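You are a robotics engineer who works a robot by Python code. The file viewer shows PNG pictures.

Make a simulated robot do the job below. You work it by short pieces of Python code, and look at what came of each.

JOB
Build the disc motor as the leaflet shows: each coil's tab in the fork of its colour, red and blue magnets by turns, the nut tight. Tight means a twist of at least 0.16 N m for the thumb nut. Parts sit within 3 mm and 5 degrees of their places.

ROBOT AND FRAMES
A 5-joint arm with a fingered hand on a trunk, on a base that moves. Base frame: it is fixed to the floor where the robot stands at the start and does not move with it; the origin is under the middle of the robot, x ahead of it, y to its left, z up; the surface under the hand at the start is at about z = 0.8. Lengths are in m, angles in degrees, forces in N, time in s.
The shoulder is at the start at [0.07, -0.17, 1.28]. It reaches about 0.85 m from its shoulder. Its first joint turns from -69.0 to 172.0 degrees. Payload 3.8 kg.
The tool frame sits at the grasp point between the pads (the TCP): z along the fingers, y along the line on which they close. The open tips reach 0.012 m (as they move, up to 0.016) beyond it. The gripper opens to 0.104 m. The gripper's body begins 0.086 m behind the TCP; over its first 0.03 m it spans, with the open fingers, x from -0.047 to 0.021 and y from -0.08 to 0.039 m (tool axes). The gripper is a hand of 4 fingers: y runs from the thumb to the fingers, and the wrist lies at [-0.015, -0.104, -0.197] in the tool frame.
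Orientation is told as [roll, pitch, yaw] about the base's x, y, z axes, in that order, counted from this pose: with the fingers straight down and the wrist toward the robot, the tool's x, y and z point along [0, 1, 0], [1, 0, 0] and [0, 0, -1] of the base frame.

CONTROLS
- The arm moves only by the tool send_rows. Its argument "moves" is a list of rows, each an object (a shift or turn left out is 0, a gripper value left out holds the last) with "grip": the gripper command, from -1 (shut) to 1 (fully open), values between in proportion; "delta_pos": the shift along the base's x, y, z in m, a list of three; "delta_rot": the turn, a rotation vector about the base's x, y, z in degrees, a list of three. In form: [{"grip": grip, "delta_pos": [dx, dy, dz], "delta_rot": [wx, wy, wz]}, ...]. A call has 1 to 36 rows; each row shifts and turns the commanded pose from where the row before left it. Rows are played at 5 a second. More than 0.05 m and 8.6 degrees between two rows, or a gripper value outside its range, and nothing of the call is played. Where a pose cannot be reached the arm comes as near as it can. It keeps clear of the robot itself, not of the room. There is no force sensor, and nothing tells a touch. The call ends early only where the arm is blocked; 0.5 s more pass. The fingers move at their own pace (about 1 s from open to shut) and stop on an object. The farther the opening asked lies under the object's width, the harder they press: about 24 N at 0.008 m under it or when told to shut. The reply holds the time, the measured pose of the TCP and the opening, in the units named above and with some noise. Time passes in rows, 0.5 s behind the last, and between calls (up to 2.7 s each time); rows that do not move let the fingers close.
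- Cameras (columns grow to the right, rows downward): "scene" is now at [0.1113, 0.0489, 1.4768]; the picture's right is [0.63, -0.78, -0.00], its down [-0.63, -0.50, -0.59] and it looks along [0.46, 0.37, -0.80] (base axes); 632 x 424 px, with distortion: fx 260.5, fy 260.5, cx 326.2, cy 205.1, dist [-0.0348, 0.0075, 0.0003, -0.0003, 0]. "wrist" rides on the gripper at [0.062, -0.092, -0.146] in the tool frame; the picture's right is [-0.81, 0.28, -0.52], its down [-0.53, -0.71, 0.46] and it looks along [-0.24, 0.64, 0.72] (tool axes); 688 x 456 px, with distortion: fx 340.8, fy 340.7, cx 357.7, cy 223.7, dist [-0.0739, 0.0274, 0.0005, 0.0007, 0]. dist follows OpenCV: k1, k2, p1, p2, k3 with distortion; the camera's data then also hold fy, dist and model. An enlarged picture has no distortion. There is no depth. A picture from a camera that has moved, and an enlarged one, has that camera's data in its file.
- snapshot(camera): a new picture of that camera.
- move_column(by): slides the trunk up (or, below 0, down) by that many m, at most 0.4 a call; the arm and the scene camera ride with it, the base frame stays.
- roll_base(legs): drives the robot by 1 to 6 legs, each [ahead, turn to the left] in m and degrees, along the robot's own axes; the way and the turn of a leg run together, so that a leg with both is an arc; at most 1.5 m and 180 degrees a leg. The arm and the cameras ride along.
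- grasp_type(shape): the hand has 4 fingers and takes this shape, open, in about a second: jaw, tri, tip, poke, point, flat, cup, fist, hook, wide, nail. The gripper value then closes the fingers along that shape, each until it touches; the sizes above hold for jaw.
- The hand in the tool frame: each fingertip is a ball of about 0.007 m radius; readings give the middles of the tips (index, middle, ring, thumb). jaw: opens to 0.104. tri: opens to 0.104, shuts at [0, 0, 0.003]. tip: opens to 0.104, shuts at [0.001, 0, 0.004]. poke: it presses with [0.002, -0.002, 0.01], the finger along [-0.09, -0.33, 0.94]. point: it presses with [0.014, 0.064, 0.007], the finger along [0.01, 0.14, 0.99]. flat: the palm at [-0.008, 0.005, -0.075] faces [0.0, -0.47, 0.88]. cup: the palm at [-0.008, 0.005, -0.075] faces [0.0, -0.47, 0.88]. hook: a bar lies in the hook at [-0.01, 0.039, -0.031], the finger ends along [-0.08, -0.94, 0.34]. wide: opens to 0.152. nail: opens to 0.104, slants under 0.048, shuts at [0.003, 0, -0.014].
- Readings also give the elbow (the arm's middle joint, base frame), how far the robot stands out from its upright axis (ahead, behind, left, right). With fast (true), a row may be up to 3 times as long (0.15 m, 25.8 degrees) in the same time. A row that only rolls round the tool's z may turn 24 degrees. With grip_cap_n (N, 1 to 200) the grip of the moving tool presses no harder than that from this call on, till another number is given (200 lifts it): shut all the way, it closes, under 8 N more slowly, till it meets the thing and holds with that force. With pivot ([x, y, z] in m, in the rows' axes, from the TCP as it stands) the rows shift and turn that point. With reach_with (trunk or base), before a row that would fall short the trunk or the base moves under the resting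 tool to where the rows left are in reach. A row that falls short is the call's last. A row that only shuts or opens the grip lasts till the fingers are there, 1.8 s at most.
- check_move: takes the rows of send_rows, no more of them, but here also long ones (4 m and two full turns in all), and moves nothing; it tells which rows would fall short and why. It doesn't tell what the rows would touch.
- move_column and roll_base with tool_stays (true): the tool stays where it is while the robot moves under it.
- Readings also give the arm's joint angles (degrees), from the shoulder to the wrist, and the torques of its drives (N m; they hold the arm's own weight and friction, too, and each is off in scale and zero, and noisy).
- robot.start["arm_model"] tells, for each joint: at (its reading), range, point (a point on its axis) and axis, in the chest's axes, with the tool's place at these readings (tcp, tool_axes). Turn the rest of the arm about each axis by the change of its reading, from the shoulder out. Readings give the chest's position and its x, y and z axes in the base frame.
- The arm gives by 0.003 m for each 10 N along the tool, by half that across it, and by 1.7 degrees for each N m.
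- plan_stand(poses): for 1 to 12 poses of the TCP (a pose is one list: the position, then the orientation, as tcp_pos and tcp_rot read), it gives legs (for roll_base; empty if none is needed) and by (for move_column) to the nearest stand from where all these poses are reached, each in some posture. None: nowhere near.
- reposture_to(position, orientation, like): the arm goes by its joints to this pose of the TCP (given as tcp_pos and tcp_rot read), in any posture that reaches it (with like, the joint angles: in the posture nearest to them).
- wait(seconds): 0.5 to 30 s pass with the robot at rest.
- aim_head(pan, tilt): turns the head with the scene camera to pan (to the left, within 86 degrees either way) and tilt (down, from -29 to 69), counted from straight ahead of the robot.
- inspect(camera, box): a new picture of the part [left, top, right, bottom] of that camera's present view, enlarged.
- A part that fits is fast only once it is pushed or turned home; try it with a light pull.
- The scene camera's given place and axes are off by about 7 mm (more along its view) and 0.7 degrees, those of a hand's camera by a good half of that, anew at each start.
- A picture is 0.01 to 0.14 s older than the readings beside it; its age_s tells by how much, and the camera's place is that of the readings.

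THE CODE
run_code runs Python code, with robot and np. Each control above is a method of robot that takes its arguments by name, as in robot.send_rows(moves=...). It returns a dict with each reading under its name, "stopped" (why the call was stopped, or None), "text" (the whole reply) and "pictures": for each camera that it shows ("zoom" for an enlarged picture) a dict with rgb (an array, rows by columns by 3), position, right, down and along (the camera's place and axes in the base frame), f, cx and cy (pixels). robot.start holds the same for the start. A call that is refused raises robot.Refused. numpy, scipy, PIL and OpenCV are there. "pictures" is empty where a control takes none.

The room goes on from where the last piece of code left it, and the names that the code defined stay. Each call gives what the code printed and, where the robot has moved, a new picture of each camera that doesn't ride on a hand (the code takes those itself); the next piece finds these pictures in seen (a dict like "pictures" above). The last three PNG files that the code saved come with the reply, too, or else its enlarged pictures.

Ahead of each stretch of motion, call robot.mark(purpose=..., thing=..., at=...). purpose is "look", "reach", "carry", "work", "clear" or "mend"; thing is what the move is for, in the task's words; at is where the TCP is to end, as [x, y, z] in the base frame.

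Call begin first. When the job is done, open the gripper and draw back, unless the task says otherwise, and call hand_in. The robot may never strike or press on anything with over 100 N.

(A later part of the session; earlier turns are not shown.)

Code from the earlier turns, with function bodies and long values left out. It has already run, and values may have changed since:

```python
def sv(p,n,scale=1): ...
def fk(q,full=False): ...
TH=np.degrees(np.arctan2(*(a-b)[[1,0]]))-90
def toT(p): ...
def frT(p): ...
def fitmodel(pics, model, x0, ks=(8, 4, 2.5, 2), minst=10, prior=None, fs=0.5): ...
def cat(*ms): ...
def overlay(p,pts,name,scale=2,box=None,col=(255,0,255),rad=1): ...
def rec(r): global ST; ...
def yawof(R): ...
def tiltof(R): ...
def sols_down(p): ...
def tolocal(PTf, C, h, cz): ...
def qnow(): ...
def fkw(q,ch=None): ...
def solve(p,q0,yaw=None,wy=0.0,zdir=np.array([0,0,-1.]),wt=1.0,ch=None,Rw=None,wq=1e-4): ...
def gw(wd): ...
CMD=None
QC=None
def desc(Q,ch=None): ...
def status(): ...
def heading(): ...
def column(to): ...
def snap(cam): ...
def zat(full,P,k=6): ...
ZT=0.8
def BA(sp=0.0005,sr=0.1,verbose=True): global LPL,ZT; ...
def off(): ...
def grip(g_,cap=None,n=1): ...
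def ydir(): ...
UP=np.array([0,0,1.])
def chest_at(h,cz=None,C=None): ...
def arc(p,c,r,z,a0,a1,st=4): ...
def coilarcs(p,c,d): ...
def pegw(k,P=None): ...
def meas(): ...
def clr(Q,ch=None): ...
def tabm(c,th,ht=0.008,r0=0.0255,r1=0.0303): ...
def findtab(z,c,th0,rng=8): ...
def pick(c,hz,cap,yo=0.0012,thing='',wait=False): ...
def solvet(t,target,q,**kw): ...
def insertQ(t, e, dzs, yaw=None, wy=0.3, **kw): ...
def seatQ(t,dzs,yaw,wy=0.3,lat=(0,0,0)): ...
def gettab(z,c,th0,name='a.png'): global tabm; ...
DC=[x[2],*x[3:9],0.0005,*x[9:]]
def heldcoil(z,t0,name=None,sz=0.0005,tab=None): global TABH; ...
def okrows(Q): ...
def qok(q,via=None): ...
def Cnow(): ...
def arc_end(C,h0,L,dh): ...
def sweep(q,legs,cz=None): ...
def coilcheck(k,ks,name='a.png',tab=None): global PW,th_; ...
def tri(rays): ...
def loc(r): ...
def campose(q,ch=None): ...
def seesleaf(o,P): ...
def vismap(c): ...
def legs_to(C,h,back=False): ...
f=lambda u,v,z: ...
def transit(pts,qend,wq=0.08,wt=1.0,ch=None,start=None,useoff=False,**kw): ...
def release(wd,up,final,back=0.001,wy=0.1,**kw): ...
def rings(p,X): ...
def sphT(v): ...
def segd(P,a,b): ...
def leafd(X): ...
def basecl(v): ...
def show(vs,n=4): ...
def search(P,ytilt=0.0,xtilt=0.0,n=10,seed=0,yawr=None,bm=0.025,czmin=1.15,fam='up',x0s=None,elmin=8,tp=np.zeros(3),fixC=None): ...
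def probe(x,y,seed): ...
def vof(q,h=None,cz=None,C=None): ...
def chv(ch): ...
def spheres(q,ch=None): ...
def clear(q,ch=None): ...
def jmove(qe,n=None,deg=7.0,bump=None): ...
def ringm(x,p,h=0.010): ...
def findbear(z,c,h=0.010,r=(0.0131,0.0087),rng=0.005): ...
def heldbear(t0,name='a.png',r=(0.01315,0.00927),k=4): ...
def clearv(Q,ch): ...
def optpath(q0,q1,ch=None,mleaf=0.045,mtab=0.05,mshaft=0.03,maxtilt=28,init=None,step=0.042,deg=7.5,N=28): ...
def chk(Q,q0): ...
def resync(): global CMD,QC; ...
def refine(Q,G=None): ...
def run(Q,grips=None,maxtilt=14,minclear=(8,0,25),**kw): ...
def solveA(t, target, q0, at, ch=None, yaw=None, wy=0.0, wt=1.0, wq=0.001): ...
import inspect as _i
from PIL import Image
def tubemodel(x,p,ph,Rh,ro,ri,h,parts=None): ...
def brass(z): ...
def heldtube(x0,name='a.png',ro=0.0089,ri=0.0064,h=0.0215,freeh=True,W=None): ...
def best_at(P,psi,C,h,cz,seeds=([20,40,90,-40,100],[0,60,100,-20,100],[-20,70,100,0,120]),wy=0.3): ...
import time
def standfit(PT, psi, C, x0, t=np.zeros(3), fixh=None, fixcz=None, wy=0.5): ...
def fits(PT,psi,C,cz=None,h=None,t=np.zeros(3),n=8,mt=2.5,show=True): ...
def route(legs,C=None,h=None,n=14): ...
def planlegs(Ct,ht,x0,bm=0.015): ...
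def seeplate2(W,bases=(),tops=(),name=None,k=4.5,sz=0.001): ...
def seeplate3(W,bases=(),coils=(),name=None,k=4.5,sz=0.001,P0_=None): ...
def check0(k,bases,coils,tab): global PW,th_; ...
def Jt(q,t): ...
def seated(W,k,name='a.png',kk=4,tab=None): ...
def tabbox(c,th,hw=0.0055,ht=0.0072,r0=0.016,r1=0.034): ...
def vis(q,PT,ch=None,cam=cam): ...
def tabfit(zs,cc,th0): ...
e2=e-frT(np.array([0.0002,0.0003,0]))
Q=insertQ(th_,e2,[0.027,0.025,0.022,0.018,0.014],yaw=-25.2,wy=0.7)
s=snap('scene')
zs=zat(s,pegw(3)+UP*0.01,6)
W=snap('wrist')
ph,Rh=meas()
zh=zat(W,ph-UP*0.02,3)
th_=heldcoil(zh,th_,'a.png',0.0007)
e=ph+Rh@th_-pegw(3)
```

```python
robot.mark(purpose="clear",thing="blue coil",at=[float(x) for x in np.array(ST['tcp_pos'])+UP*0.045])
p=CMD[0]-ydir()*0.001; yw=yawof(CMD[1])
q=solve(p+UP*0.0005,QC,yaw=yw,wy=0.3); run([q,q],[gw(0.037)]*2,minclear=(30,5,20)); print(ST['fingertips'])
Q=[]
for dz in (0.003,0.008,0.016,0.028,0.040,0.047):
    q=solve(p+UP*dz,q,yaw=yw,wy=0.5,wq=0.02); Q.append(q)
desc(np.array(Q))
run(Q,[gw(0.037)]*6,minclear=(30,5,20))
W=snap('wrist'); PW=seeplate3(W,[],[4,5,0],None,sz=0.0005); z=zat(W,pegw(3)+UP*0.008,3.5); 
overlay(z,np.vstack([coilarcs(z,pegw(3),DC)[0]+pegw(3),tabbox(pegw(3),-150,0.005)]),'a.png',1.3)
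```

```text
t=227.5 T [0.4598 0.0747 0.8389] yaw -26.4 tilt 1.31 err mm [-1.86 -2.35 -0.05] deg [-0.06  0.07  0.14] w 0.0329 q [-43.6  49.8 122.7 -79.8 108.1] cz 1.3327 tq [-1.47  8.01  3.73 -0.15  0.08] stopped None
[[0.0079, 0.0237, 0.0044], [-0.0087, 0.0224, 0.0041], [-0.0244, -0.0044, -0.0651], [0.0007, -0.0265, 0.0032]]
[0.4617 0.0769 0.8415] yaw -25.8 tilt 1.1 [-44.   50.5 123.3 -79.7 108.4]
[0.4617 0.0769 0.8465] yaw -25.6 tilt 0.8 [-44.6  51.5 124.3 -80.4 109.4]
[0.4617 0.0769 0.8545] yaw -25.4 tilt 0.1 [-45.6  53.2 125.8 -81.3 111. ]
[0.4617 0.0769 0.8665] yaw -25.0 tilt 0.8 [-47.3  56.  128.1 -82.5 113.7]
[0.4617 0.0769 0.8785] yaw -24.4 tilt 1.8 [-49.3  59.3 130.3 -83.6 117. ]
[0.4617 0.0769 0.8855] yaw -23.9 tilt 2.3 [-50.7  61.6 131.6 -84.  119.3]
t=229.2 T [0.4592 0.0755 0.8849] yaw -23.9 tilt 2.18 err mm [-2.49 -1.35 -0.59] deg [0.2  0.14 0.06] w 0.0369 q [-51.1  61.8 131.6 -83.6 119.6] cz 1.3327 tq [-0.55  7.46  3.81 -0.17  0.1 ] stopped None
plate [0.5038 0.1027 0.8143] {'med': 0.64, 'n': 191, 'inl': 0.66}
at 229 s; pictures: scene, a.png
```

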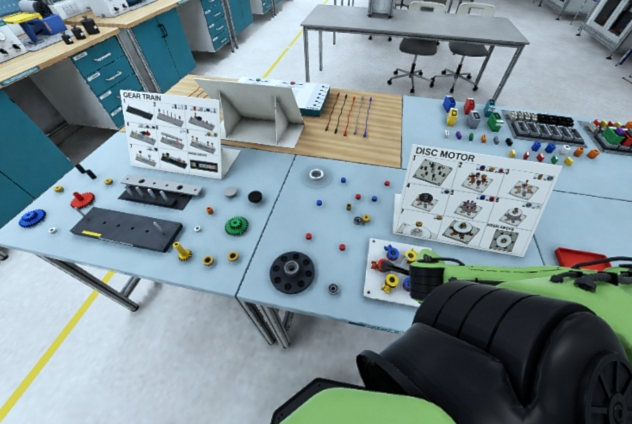

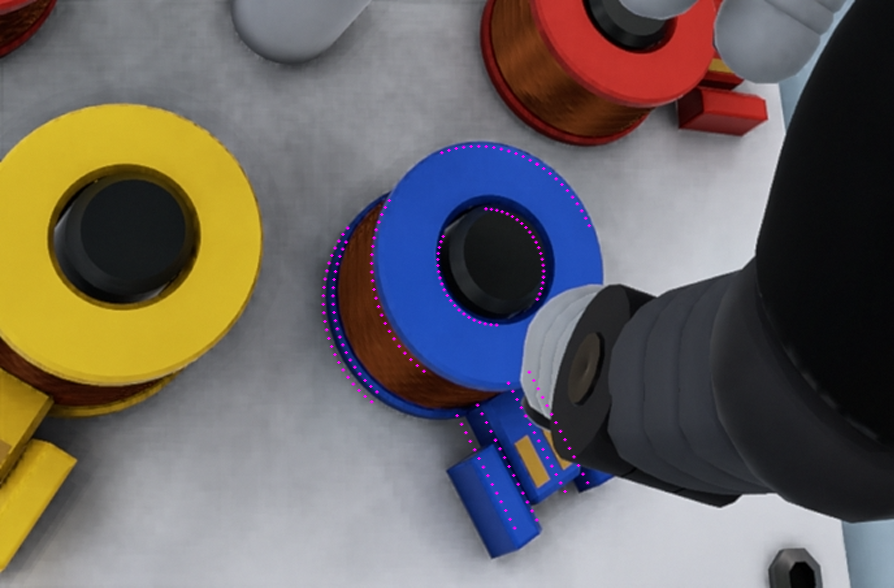

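```python
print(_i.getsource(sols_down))
s=snap('scene'); BAw=frT(np.array([0.412,0.293,ZT])); zs=zat(s,BAw+UP*0.005,6); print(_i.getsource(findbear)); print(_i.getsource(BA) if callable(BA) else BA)
T_={'bearA':(0.412,0.293,0.812),'shaftlo':(0.506,0.103,0.852),'shafthi':(0.506,0.103,0.925),'spacer':(0.722,0.291,0.816),'rotor':(0.43,0.43,0.84),'bearB':(0.671,0.252,0.812),'mb1':(0.722,0.402,0.812),'mb2':(0.858,0.333,0.812),'mb3':(0.785,0.203,0.812),'mb4':(0.533,-0.049,0.812),'mr1':(0.571,0.403,0.812),'mr2':(0.553,0.287,0.812),'mr3':(0.786,0.267,0.812),'mr4':(0.875,0.16,0.812),'cover':(0.865,0.445,0.82)}
def table(C,hs,czs,names=None):
    for n in names or T_:
        line=''
        for cz in czs:
            for h in hs:
                s_=sols_down(tolocal(np.array(T_[n]),C,h,cz))
                ok=bool(s_) and clr([s_[0]],chest_at(h,cz,C))[0]>10
                line+=('%4.0f'%(yawof(fk(s_[0])[1])+h) if ok else ('   x' if s_ else '   .'))
            line+=' |'
        print('%-8s'%n+line)
for C in [(0.0,0.2),(0.09,0.2)]:
    print(C,'h',list(range(16,77,10)),'cz 1.24 1.33 1.42'); table(C,range(16,77,10),[1.24,1.33,1.42])
```

```text
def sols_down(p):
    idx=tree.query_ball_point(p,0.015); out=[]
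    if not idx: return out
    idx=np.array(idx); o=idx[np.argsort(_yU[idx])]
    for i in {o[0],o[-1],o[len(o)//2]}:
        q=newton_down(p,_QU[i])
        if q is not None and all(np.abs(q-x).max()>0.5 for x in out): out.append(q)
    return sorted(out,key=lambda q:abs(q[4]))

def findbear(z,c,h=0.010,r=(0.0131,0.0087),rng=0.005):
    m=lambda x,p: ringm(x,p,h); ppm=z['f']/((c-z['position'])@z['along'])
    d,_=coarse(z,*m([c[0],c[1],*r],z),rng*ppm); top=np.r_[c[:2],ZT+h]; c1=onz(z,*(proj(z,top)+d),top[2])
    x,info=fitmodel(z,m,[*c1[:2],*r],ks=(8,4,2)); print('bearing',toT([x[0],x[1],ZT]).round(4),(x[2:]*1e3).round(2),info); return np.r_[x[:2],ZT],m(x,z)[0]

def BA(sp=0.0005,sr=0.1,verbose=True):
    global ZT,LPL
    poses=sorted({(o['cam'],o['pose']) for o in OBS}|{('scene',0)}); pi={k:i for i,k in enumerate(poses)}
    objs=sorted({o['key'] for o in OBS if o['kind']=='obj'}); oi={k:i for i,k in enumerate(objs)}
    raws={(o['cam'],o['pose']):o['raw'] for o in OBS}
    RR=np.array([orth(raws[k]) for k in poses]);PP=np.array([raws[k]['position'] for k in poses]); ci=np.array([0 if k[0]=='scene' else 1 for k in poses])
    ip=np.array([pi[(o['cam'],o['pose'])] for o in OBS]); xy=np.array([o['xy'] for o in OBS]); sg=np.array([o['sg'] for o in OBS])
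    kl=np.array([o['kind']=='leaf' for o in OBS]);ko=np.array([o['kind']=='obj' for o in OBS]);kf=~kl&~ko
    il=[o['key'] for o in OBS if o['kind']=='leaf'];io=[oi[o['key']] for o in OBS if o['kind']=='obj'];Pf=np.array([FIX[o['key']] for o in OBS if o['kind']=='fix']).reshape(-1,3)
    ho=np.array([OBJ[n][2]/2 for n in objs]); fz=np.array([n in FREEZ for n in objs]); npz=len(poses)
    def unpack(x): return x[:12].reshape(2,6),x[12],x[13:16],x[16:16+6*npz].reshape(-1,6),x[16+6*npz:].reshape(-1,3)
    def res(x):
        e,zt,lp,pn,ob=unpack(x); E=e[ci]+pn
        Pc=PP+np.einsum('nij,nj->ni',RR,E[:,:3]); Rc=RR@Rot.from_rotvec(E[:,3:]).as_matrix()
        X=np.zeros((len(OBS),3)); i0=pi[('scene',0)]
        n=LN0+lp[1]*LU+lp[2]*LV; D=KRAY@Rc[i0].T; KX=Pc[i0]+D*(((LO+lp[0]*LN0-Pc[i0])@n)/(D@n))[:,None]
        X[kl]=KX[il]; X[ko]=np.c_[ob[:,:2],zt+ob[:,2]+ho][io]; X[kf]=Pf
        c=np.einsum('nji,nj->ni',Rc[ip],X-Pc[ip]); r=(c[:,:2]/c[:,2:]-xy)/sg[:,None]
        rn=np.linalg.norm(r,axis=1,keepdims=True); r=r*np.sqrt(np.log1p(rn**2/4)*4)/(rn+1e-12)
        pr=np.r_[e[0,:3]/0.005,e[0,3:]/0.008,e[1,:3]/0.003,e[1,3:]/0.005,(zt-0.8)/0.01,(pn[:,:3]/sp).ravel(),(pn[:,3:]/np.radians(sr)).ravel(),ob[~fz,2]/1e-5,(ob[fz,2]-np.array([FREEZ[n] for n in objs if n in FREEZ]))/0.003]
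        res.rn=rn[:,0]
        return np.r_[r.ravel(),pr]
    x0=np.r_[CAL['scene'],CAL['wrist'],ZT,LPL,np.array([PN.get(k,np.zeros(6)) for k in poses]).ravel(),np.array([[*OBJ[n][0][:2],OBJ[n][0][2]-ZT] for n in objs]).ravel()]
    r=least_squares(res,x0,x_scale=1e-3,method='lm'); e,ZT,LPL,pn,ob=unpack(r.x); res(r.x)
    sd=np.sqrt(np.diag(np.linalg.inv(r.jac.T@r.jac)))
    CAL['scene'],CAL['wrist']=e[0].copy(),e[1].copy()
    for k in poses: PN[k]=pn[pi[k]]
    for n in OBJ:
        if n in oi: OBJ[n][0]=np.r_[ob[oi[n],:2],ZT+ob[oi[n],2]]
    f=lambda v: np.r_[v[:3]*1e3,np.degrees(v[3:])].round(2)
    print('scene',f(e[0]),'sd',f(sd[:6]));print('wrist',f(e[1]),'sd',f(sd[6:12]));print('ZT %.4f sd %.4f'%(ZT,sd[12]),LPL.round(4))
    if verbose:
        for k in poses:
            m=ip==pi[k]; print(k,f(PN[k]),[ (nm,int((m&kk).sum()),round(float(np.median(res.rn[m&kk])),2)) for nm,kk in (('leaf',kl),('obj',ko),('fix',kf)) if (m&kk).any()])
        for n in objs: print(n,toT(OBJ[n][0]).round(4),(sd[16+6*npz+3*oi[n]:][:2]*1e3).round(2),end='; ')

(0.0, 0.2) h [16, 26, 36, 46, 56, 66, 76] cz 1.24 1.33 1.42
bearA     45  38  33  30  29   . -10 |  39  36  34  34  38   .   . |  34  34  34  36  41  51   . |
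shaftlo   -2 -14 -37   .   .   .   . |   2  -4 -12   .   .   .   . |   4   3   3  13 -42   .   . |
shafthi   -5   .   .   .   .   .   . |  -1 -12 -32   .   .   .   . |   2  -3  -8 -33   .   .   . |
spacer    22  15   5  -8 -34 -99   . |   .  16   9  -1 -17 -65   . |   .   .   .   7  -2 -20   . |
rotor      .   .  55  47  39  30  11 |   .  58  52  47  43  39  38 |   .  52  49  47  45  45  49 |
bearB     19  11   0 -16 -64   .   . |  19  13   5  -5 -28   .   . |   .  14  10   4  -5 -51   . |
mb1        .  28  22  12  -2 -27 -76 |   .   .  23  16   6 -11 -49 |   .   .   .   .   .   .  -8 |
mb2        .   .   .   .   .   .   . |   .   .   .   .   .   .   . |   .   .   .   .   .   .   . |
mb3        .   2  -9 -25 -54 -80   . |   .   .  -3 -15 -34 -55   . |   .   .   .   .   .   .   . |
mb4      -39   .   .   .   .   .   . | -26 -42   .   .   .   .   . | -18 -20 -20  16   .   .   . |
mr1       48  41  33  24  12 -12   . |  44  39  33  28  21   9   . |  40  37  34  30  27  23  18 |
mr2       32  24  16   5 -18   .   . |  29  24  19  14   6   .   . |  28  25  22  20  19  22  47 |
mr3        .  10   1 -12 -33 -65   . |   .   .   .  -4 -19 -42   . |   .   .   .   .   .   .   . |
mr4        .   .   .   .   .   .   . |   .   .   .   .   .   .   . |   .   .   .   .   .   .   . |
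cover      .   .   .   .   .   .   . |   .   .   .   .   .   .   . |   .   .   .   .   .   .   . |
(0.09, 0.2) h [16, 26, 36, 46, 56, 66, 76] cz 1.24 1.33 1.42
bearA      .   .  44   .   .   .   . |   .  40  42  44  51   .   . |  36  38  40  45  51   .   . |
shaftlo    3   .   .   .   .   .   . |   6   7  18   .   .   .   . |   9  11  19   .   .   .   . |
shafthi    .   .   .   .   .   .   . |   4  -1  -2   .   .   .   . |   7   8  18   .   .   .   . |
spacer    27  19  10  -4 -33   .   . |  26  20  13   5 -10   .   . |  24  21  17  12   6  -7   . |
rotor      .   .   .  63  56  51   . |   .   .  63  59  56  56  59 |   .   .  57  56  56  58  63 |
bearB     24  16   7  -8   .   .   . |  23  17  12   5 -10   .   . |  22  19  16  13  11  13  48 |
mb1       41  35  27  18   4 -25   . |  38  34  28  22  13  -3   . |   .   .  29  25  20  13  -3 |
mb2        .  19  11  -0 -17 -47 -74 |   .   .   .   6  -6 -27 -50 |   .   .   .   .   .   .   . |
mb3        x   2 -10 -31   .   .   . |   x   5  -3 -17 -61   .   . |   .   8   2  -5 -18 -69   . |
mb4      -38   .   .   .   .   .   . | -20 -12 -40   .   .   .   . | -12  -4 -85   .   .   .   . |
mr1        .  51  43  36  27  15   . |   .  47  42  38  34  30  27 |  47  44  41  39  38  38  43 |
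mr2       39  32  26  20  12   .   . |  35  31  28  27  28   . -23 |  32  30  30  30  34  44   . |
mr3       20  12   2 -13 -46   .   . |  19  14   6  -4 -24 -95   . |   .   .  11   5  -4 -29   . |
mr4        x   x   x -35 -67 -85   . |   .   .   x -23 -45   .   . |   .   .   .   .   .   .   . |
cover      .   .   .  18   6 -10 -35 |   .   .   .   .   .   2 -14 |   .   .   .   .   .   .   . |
at 229 s; pictures: 784_zoom.png
```

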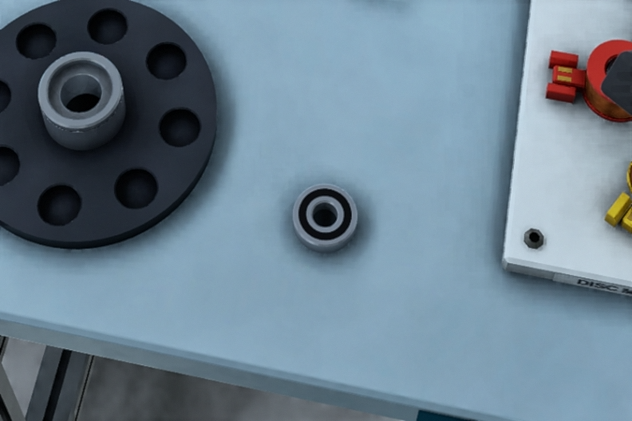

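```python
for k in range(8):
    a=np.radians(45*k); T_['pk%d'%k]=(0.506+0.055*np.cos(a),0.103+0.055*np.sin(a),0.872)
def okq(q): return q[1]>-6 and 20<q[2]<138 and abs(q[3])<110 and q[0]>-50 and not(q[0]<-15 and q[1]<12)
def reach(n,C,h,cz):
    s_=sols_down(tolocal(np.array(T_[n]),C,h,cz))
    return bool(s_) and okq(s_[0]) and (n not in('mb3','mr4','mb4','mr3') or clr([s_[0]],chest_at(h,cz,C))[0]>15)
t0=time.time(); res=[]
core=['shaftlo','shafthi']+['pk%d'%k for k in (3,4,5,6,7,0)]
oth=[n for n in T_ if n not in core and not n.startswith('pk')]
for cx in (0.03,0.06,0.09,0.12,0.15):
  for cy in (0.05,0.1,0.15,0.2,0.25):
    for h_ in (20,27,34,41,48):
      if basecl([cx,cy,h_]).min()<0.02: continue
      for cz in (1.26,1.30,1.34,1.38):
        if not all(reach(n,(cx,cy),h_,cz) for n in core): continue
        miss=[n for n in oth if not reach(n,(cx,cy),h_,cz)]; res.append((len(miss),cx,cy,h_,cz,miss))
print(time.time()-t0)
for r in sorted(res)[:25]: print(r)
```

```text
8.901248455047607
(5, 0.03, 0.05, 48, 1.3, ['rotor', 'mb1', 'mb2', 'mr4', 'cover'])
(5, 0.06, 0.25, 27, 1.38, ['bearA', 'rotor', 'mb2', 'mr4', 'cover'])
(6, 0.03, 0.2, 27, 1.3, ['bearA', 'rotor', 'mb2', 'mr1', 'mr4', 'cover'])
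(6, 0.03, 0.2, 34, 1.3, ['bearA', 'rotor', 'mb2', 'mb4', 'mr4', 'cover'])
(6, 0.03, 0.2, 34, 1.34, ['bearA', 'rotor', 'mb2', 'mb4', 'mr4', 'cover'])
(6, 0.03, 0.25, 20, 1.3, ['bearA', 'rotor', 'mb2', 'mr1', 'mr4', 'cover'])
(6, 0.03, 0.25, 27, 1.3, ['bearA', 'rotor', 'mb2', 'mb4', 'mr4', 'cover'])
(6, 0.03, 0.25, 27, 1.34, ['bearA', 'rotor', 'mb2', 'mb4', 'mr4', 'cover'])
(6, 0.06, 0.1, 41, 1.34, ['bearA', 'rotor', 'mb2', 'mb3', 'mr4', 'cover'])
(6, 0.06, 0.2, 27, 1.34, ['bearA', 'rotor', 'mb2', 'mr1', 'mr4', 'cover'])
(6, 0.06, 0.25, 20, 1.34, ['bearA', 'rotor', 'mb2', 'mr1', 'mr4', 'cover'])
(7, 0.03, 0.05, 48, 1.34, ['rotor', 'mb1', 'mb2', 'mb3', 'mr3', 'mr4', 'cover'])
(7, 0.03, 0.05, 48, 1.38, ['rotor', 'mb1', 'mb2', 'mb3', 'mr3', 'mr4', 'cover'])
(7, 0.03, 0.15, 34, 1.3, ['bearA', 'rotor', 'mb2', 'mb4', 'mr1', 'mr4', 'cover'])
(7, 0.06, 0.05, 48, 1.34, ['bearA', 'rotor', 'mb1', 'mb2', 'mb3', 'mr4', 'cover'])
(7, 0.06, 0.15, 34, 1.34, ['bearA', 'rotor', 'mb2', 'mb3', 'mr1', 'mr4', 'cover'])
(7, 0.09, 0.15, 34, 1.38, ['bearA', 'rotor', 'mb2', 'mb3', 'mr1', 'mr4', 'cover'])
(7, 0.09, 0.2, 27, 1.38, ['bearA', 'rotor', 'mb2', 'mb3', 'mr1', 'mr4', 'cover'])
(7, 0.09, 0.25, 20, 1.34, ['bearA', 'rotor', 'mb1', 'mb2', 'mr1', 'mr4', 'cover'])
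(7, 0.09, 0.25, 20, 1.38, ['bearA', 'rotor', 'mb1', 'mb2', 'mr1', 'mr4', 'cover'])
(8, 0.03, 0.05, 41, 1.3, ['bearA', 'rotor', 'mb1', 'mb2', 'mb3', 'mr3', 'mr4', 'cover'])
(8, 0.03, 0.1, 41, 1.34, ['bearA', 'rotor', 'mb1', 'mb2', 'mb3', 'mr3', 'mr4', 'cover'])
(8, 0.03, 0.1, 41, 1.38, ['bearA', 'rotor', 'mb1', 'mb2', 'mb3', 'mr3', 'mr4', 'cover'])
(8, 0.03, 0.15, 34, 1.34, ['bearA', 'rotor', 'mb1', 'mb2', 'mb3', 'mr3', 'mr4', 'cover'])
(8, 0.03, 0.15, 34, 1.38, ['bearA', 'rotor', 'mb1', 'mb2', 'mb3', 'mr3', 'mr4', 'cover'])
at 229 s; pictures: none, as the robot has not moved
```

```python
C=Cnow();h=heading()
for hh in (40,h,54):
  for cz in (1.333,1.38,1.42,1.47):
    line='h %.0f cz %.2f '%(hh,cz)
    for n in ('bearA','rotor','spacer','shafthi','shaftlo'):
        s_=sols_down(tolocal(np.array(T_[n]),C,hh,cz)); line+=n[:7]+(str(s_[0].round(0).astype(int)) if s_ else ' none')+' '
    print(line)
```

```text
h 40 cz 1.33 bearA[-20   7 117 -60  11] rotor[ -1  -7 106 -68 -12] spacer[ 27  20  57 -52  31] shafthi none shaftlo[-27  42 119 -78  81] 
h 40 cz 1.38 bearA[-19   6 107 -51  10] rotor[ -2  -6  97 -59 -11] spacer[ 31  19  41 -40  27] shafthi[-22  40 122 -93  89] shaftlo[-29  40 110 -58  69] 
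h 40 cz 1.42 bearA[-18   5  98 -43   9] rotor[ -1  -6  88 -50 -10] spacer none shafthi[-28  42 116 -71  78] shaftlo[-28  36 101 -47  60] 
h 40 cz 1.47 bearA[-15   5  84 -33   8] rotor[  1  -5  76 -40  -9] spacer none shafthi[-29  38 106 -53  65] shaftlo[-24  31  89 -36  51] 
h 47 cz 1.33 bearA[-25  15 119 -58  23] rotor[ -4   0 109 -68   0] spacer[ 21  27  61 -57  44] shafthi none shaftlo none 
h 47 cz 1.38 bearA[-24  13 109 -49  20] rotor[ -5   0 100 -59   0] spacer[ 24  25  48 -44  40] shafthi none shaftlo[-46  56 107 -35  75] 
h 47 cz 1.42 bearA[-22  11  99 -41  18] rotor[ -4   0  92 -50   0] spacer[ 31  23  28 -29  34] shafthi[-45  59 117 -56  93] shaftlo[-38  45 100 -36  68] 
h 47 cz 1.47 bearA[-19  10  86 -31  15] rotor[ -2   0  79 -40   0] spacer none shafthi[-42  50 105 -38  73] shaftlo[-32  37  88 -29  58] 
h 54 cz 1.33 bearA[-32  25 120 -55  37] rotor[ -9   9 113 -68  15] spacer[ 16  34  64 -63  63] shafthi none shaftlo none 
h 54 cz 1.38 bearA[-30  21 110 -46  32] rotor[ -9   8 104 -58  13] spacer[ 17  31  53 -50  56] shafthi none shaftlo[-43  50 112 -72 111] 
h 54 cz 1.42 bearA[-28  18 101 -38  28] rotor[ -9   7  95 -50  12] spacer[ 22  29  37 -35  49] shafthi none shaftlo[-29  38 101 -85 117] 
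h 54 cz 1.47 bearA[-23  15  88 -29  24] rotor[ -6   6  83 -40  11] spacer none shafthi[-36  44 108 -78 113] shaftlo[-41  43  84 -13  60]
at 229 s; pictures: none, as the robot has not moved
```

```python
BAw,pts=findbear(zs,BAw,r=(0.01315,0.00927),rng=0.008)
robot.mark(purpose="reach",thing="bearing",at=[float(x) for x in BAw+UP*0.012])
column(1.42)
qpre=solve(BAw+UP*0.05,[-22,11,105,-48,18]); print(qpre.round(1))
Q=transit([frT(np.array([0.435,0.19,0.945]))],qpre,wq=0.3)
for q in Q:
    p,R=fkw(q); print(q.round(0),toT(p).round(3),round(yawof(R)-TH),round(tiltof(R),1),clr([q]))
assert np.abs(np.diff(np.vstack([QC,Q]),axis=0)).max()<16
run(Q,[gw(0.037+0.008*min(1,i/5)) for i in range(len(Q))],minclear=(30,20,25))
w=snap('wrist'); Image.fromarray(w['rgb']).save('w.png')
z=zat(w,BAw+UP*0.005,5); BAw,pts=findbear(z,BAw,r=(0.01315,0.00927)); overlay(z,pts,'a.png',1)
s=snap('scene'); zs=zat(s,PW+UP*0.02,6); sv(zs,'b.png')
```

```text
bearing [0.41   0.2902 0.8001] [13.01  9.26] {'med': 0.04, 'n': 120, 'inl': 1.0}
cz [-0.0848, 0.1841, 1.42] None t 230.7
[-24.1  13.3 108.5 -48.5  20.3]
[-51.  62. 132. -82. 117.] [0.459 0.082 0.971] -21 1.4 [203.  61. 186.]
[-48.  58. 132. -81. 110.] [0.455 0.097 0.967] -17 0.2 [204.  54. 183.]
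[-45.  53. 131. -77.  98.] [0.449 0.123 0.961] -9 1.9 [205.  50. 178.]
[-42.  48. 130. -72.  83.] [0.443 0.154 0.954] 2 2.8 [205.  59. 172.]
[-39.  42. 129. -66.  68.] [0.436 0.183 0.943] 13 2.5 [207.  81. 161.]
[-35.  34. 125. -61.  55.] [0.43  0.209 0.926] 20 2.1 [212.  99. 143.]
[-32.  27. 121. -57.  43.] [0.424 0.232 0.905] 25 1.7 [217. 115. 122.]
[-29.  21. 116. -54.  34.] [0.419 0.255 0.883] 29 1.1 [225. 132. 100.]
[-26.  17. 112. -51.  26.] [0.414 0.275 0.865] 33 0.5 [234. 144.  81.]
[-25.  14. 109. -49.  22.] [0.411 0.286 0.854] 35 0.1 [240. 154.  70.]
[-24.  13. 108. -49.  20.] [0.41 0.29 0.85] 36 0.0 [243. 157.  66.]
t=233.8 T [0.4105 0.2886 0.851 ] yaw 35.4 tilt 0.11 err mm [ 0.68 -1.77  0.82] deg [ 0.12  0.02 -0.24] w 0.044 q [-24.3  13.5 108.7 -48.6  20.8] cz 1.42 tq [0.85 4.06 5.59 0.78 0.1 ] stopped None
bearing [0.411  0.2901 0.8001] [13.07  9.19] {'med': 0.06, 'n': 120, 'inl': 1.0}
at 234 s; pictures: scene, w.png, a.png, b.png
```

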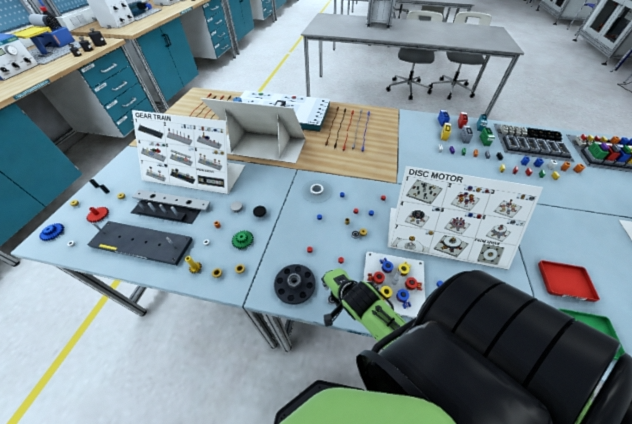

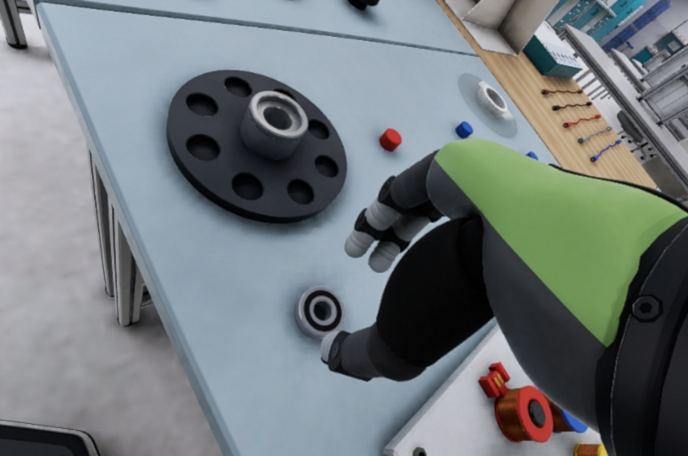

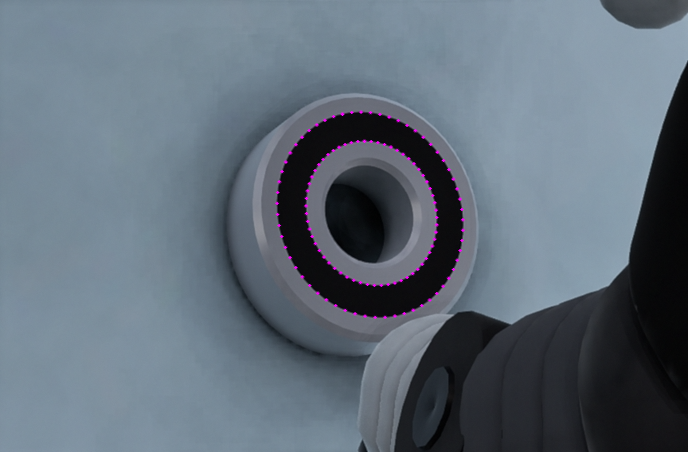

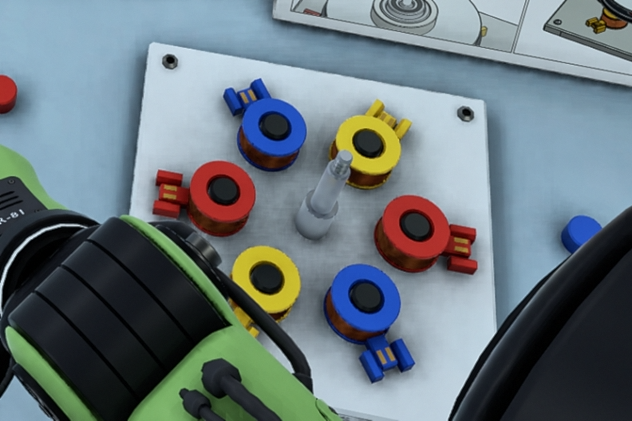

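```python
Wrot=w; Srot=s
Ps=seeplate3(s,[],[0,1,2,3,5],None,k=6,sz=0.0005,P0_=np.r_[PW[:2],0.813])
zs=zat(s,Ps+UP*0.02,6); pts=[]
for k in (0,1,2,3,5):
    c=pegw(k,Ps)
    def m(x,p):
        A,B=cat(arc(p,c,DC[0],DC[1],100,260,6),arc(p,c,DC[0],0.0005,-60,60,6)); return A+c+np.r_[x[0],x[1],0],B+c+np.r_[x[0],x[1],0]
    x,info=fitmodel(zs,m,[0,0],ks=(4,2)); print(k,(toT(np.r_[x,0])*1e3).round(1)[:2],info); pts.append(m(x,zs)[0])
overlay(zs,np.vstack(pts),'b.png',1.6)
z=zat(w,frT(np.array([0.43,0.43,0.825])),2.8); sv(z,'a.png',1.5)
zs=zat(s,frT(np.array([0.43,0.43,0.825])),6); sv(zs,'c.png',1.5)
```

```text
plate [0.5033 0.1032 0.8163] {'med': 0.75, 'n': 339, 'inl': 0.6}
0 [-0.4  0.2] {'med': 0.1, 'n': 48, 'inl': 0.98}
1 [-0.8 -0.3] {'med': 0.21, 'n': 47, 'inl': 0.89}
2 [ 0.5 -0.2] {'med': 0.14, 'n': 48, 'inl': 1.0}
3 [0.1 0.2] {'med': 0.08, 'n': 46, 'inl': 0.98}
5 [-0.3  0.1] {'med': 0.14, 'n': 47, 'inl': 1.0}
at 234 s; pictures: b.png, a.png, c.png
```

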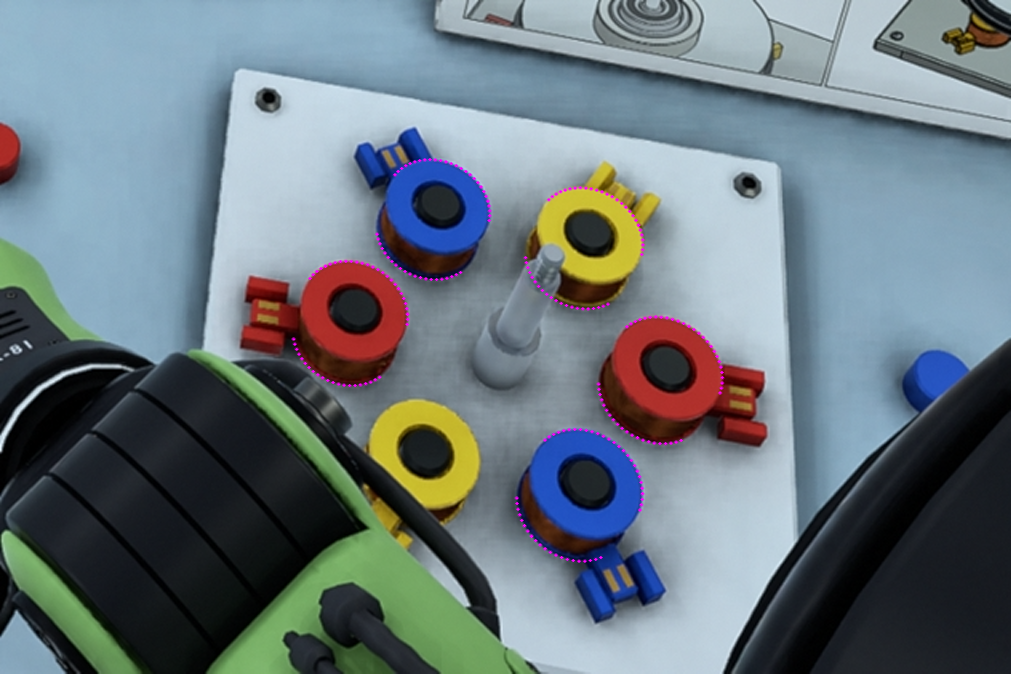

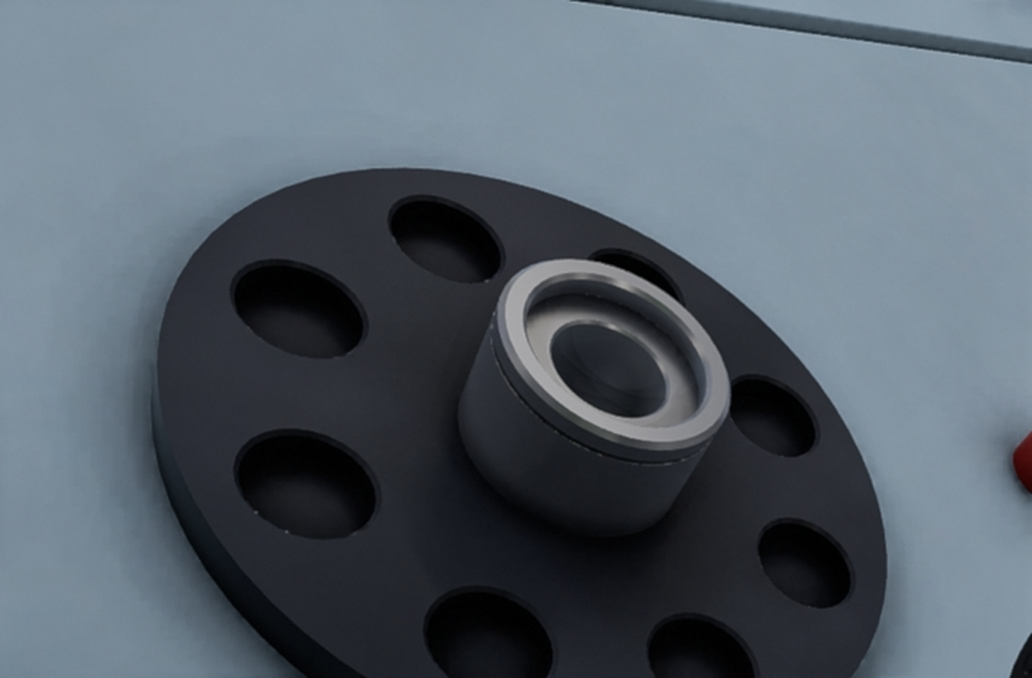

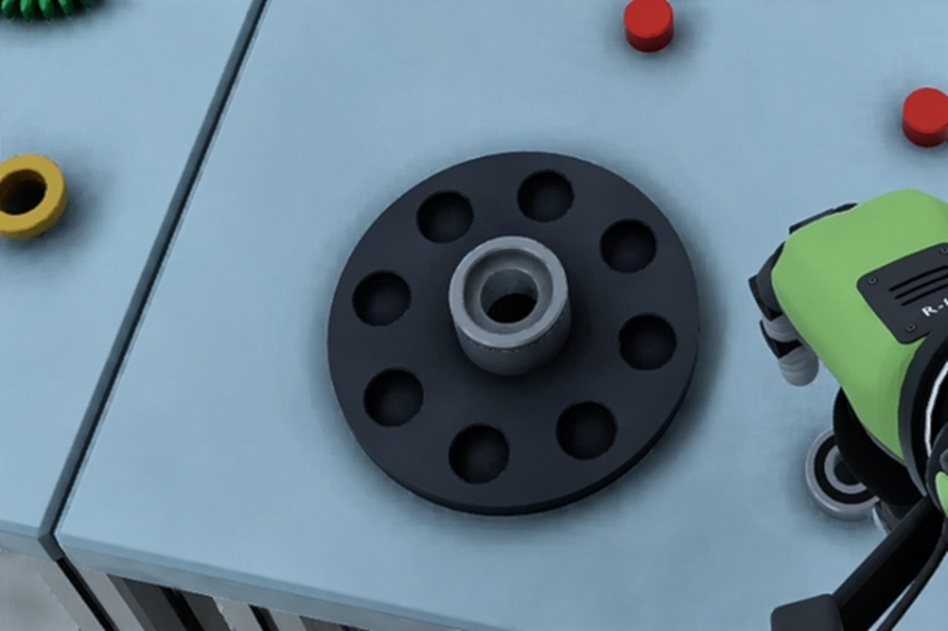

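```python
def descend(c,hz,yo=0.0017,ty=-1.0,tx=0.0,dzs=(0.026,0.015,0.007,0.002,0),wd=None,xo=0.0,yaw=None,wy=0.0,**kw):
    # the part's foot c comes to tool (xo,-yo,hz); hand leans ty deg (negative: thumb lower)
    at=np.array([np.sin(np.radians(tx)),np.sin(np.radians(ty)),1.0]); t=np.array([xo,-yo,hz]); o=off(); Q=[];q=QC
    for dz in dzs:
        q=solveA(t,c-o+UP*dz,q,at,yaw=yaw,wy=wy); Q.append(q)
    g=None if wd is None else [gw(wd)]*len(Q)
    run(Q,g,minclear=kw.pop('minclear',(15,5,12)),**kw)
tq0=np.array(ST['joint torques'])
descend(BAw,0.0122,wd=0.039)
print(ST['fingertips'])
tb_,rv=heldbear(np.array([0,-0.0017,0.0022]),'a.png')
ph,Rh=meas(); print(toT(ph),toT(ph+Rh@tb_))
```

```text
t=235.2 T [0.4113 0.2918 0.8128] yaw 36.8 tilt 1.16 err mm [-0.3  -0.4   1.98] deg [ 0.19 -0.03 -0.16] w 0.0387 q [-22.6  11.8  99.3 -39.5  18. ] cz 1.4193 tq [1.27 2.55 4.35 0.51 0.01] stopped None
[[0.0092, 0.0261, 0.0044], [-0.0083, 0.0269, 0.0042], [-0.0247, -0.0071, -0.0551], [-0.0009, -0.0279, 0.0032]]
bearing top in tool [-0.81 -0.73  3.76] tilt [-0.1 -0. ] {'med': 0.06, 'n': 120, 'inl': 1.0}
[0.41130432 0.29176187 0.81283588] [0.41125781 0.29073218 0.80905821]
at 235 s; pictures: scene, a.png
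```

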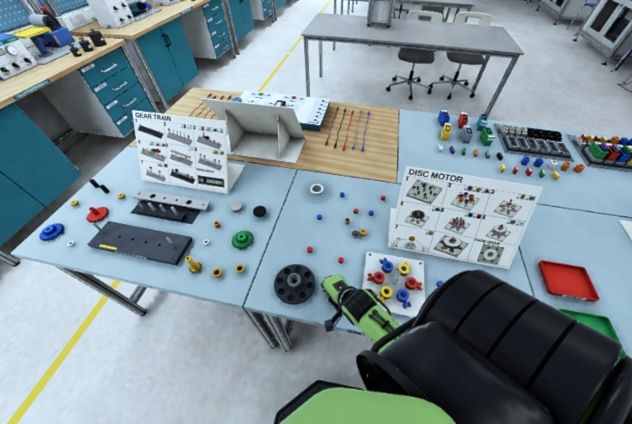

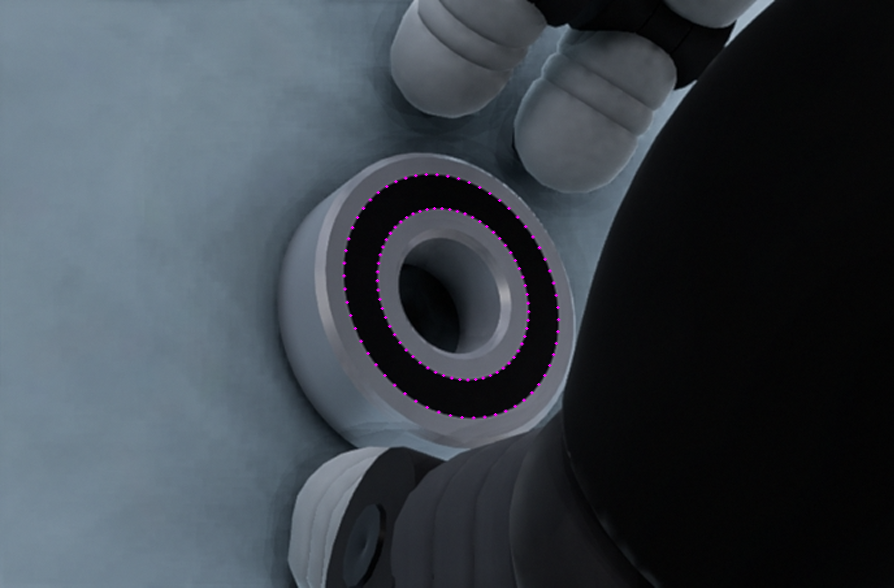

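```python
def nudge(d,grip_=None,**kw):
    at=CMD[1].T@(-UP); q=solveA(np.zeros(3),CMD[0]+np.array(d),QC,at,yaw=yawof(CMD[1]),wy=0.1); run([q],None if grip_ is None else [grip_],minclear=(5,-30,5),**kw)
tb0=tb_.copy()
nudge([0,0,-0.0015])
tb_,rv=heldbear(tb_,'a.png'); print('moved mm',((tb_-tb0)*1e3).round(2),ST['fingertips'])
print((-Jt(qnow(),np.zeros(3))[:,2]).round(3))
```

```text
t=235.9 T [0.4115 0.2919 0.8127] yaw 37.0 tilt 1.11 err mm [ 0.01 -0.13  3.38] deg [ 0.11 -0.01 -0.02] w 0.0394 q [-22.4  11.6  99.2 -39.7  17.7] cz 1.4192 tq [0.99 1.74 3.96 0.35 0.08] stopped None
bearing top in tool [-1.8  -0.52  3.39] tilt [-0.  -0.1] {'med': 0.06, 'n': 120, 'inl': 1.0}
moved mm [-0.99  0.21 -0.37] [[0.0092, 0.0261, 0.0044], [-0.0083, 0.0269, 0.0042], [-0.0247, -0.0071, -0.0551], [-0.0009, -0.0279, 0.0032]]
[-0.279 -0.063 -0.37  -0.107 -0.009]
at 236 s; pictures: scene, a.png
```

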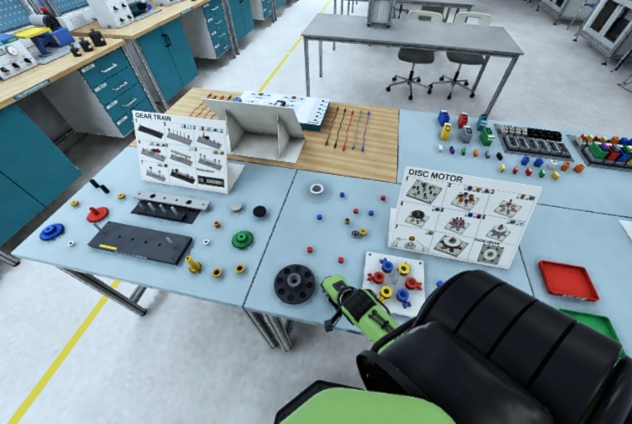

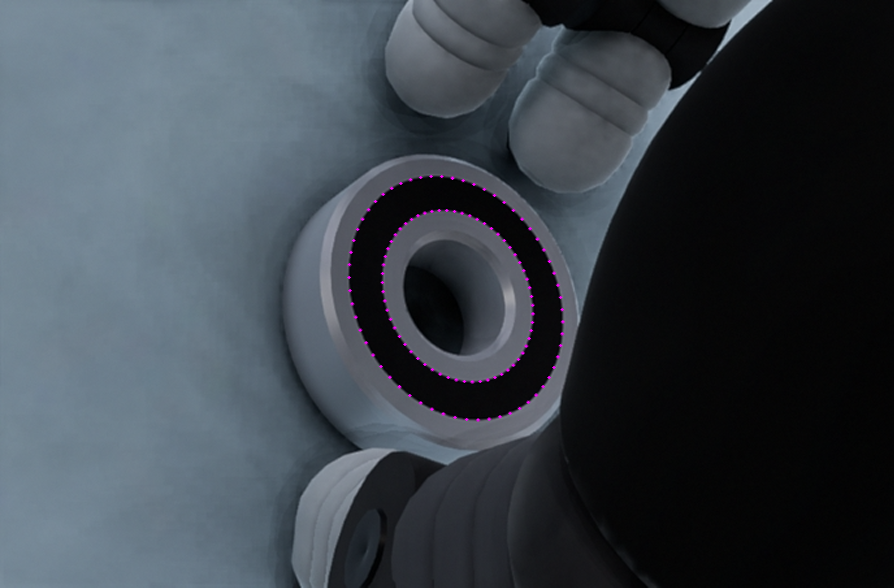

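```python
robot.mark(purpose="reach",thing="bearing",at=[float(x) for x in BAw+UP*0.005])
at=np.array([0,0,1.0]); p=CMD[0].copy()
Q=[solveA(np.zeros(3),p+UP*dz,QC,at) for dz in (0.008,0.02)]
run(Q,minclear=(5,5,5))
r=rec(robot.grasp_type(shape='nail')); print(r['fingertips'],r['gripper_width'])
grip(gw(0.043)); print(ST['fingertips']); print(ST['text'])
w=snap('wrist'); ph,Rh=meas(); z=zat(w,ph,2.5); sv(z,'a.png',1.4)
tb_,rv=heldbear(Rh.T@(BAw+UP*0.0095-ph),None)
s=snap('scene'); zs=zat(s,ph,6); sv(zs,'b.png',1.4)
```

```text
t=236.8 T [0.4118 0.29   0.83  ] yaw 36.0 tilt 0.21 err mm [ 0.02 -2.41  0.93] deg [-0.17  0.05 -0.04] w 0.0395 q [-22.9  12.4 103.8 -45.   19.2] cz 1.4192 tq [1.05 3.13 5.42 0.75 0.06] stopped None
[[0.0007, 0.0585, 0.0019], [-0.0093, -0.0035, -0.0437], [-0.0253, -0.0071, -0.0561], [-0.0002, -0.0591, 0.0012]] 0.09
t=239.5 T [0.4115 0.29   0.8298] yaw 35.9 tilt 0.20 err mm [-0.24 -2.39  0.7 ] deg [-0.15  0.07 -0.06] w 0.041 q [-22.9  12.4 103.8 -45.   19.2] cz 1.4192 tq [1.4  3.54 5.78 0.68 0.05] stopped None
tips [[0.0023, 0.0264, -0.0138], [-0.0079, -0.0047, -0.0479], [0.0013, -0.0289, -0.0139]]
[[0.0023, 0.0264, -0.0138], [-0.0079, -0.0047, -0.0479], [-0.0253, -0.0071, -0.0561], [0.0013, -0.0289, -0.0139]]
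clock: 239.5
tcp_pos: [0.2537, 0.4358, 0.8305]
tcp_rot: [0.0, 0.1, 60.4]
gripper_width: 0.041
shape: nail
fingertips: [[0.0023, 0.0264, -0.0138], [-0.0079, -0.0047, -0.0479], [-0.0253, -0.0071, -0.0561], [0.0013, -0.0289, -0.0139]]
joint angles: [-22.9, 12.4, 0.0, 103.8, 0.0, -45.0, 19.2]
joint torques: [1.4, 3.54, -0.16, 5.78, 0.0, 0.68, 0.05]
elbow: [0.1369, 0.0753, 1.1035]
joints allow a turn about the tool's z of: [0.0, 0.0]
trunk travel left (down, up): [-0.872, 0.068]
robot x, y, heading: [-0.0882, 0.1837, 71.1]
stands out: [0.416, 0.272, 0.309, 0.309]
chest position: [-0.085, 0.1839, 1.4192]
chest axes: [[0.3237, 0.9461, 0.0], [-0.9461, 0.3237, 0.0002], [0.0002, -0.0001, 1.0]]
head pan, tilt: [-35.0, 50.1]
bearing top in tool [-0.82 -0.6  21.62] tilt [-0.2 -0.1] {'med': 0.05, 'n': 101, 'inl': 0.98}
at 239 s; pictures: scene, a.png, b.png
```

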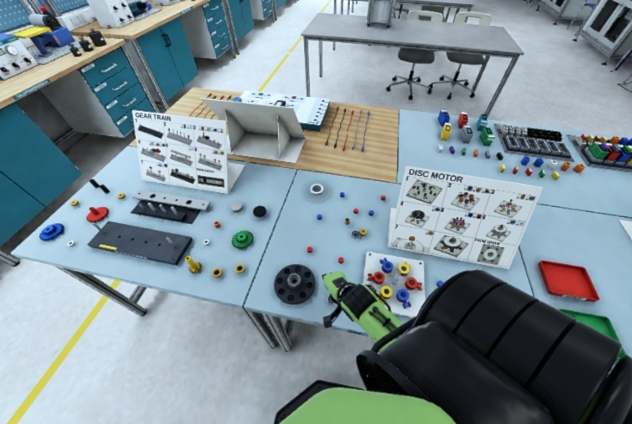

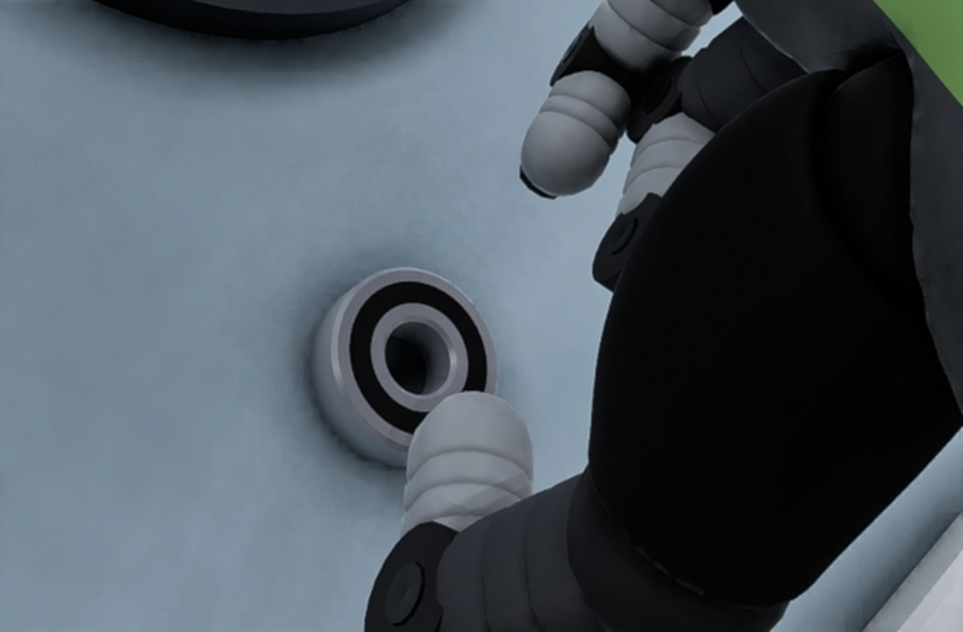

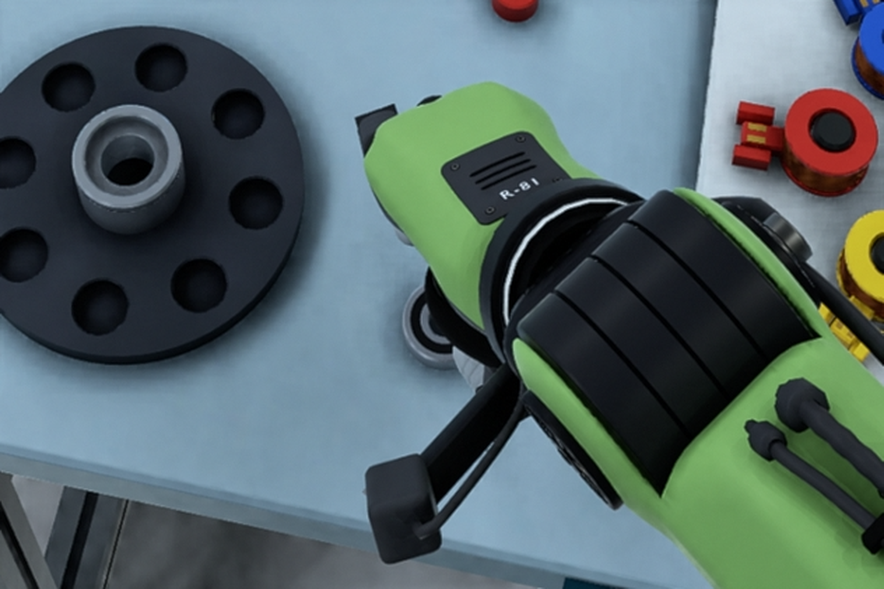

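```python
def gorel(t_now,t_want,dzs,ty=0.0,tx=0.0,wd=None,**kw):
    # a thing seen at tool point t_now is brought to tool point t_want; dzs: heights over the end to pass
    ph,Rh=meas(); X=CMD[0]+Rh@t_now
    at=np.array([np.sin(np.radians(tx)),np.sin(np.radians(ty)),1.0]); Q=[];q=QC
    for dz in dzs:
        q=solveA(np.array(t_want),X+UP*dz,q,at); Q.append(q)
    run(Q,None if wd is None else [gw(wd)]*len(Q),minclear=kw.pop('minclear',(10,5,-10)),**kw)
print(ST['joint torques'])
gorel(tb_,[0.0018,-0.0012,-0.0158],(0.027,0.016,0.008,0.003,0.001,0))
tb_,rv=heldbear(np.array([0.0018,-0.0012,-0.0155]),'a.png'); print(ST['fingertips'],ST['tcp_pos'])
```

```text
[1.4, 3.54, -0.16, 5.78, 0.0, 0.68, 0.05]
t=241.0 T [0.4144 0.2885 0.7925] yaw 36.0 tilt 0.23 err mm [ 0.63 -1.92  0.72] deg [-0.02  0.23 -0.34] w 0.043 q [-20.8  11.4  94.6 -37.9  18.1] cz 1.4192 tq [1.92 2.98 5.24 0.72 0.06] stopped None
bearing top in tool [  2.47  -2.15 -14.96] tilt [-0.1  0. ] {'med': 0.08, 'n': 120, 'inl': 1.0}
[[0.0005, 0.0276, -0.0143], [-0.0089, -0.0034, -0.0472], [-0.0247, -0.0071, -0.0551], [0.0011, -0.0287, -0.0148]] [0.2569, 0.437, 0.7934]
at 241 s; pictures: scene, a.png
```

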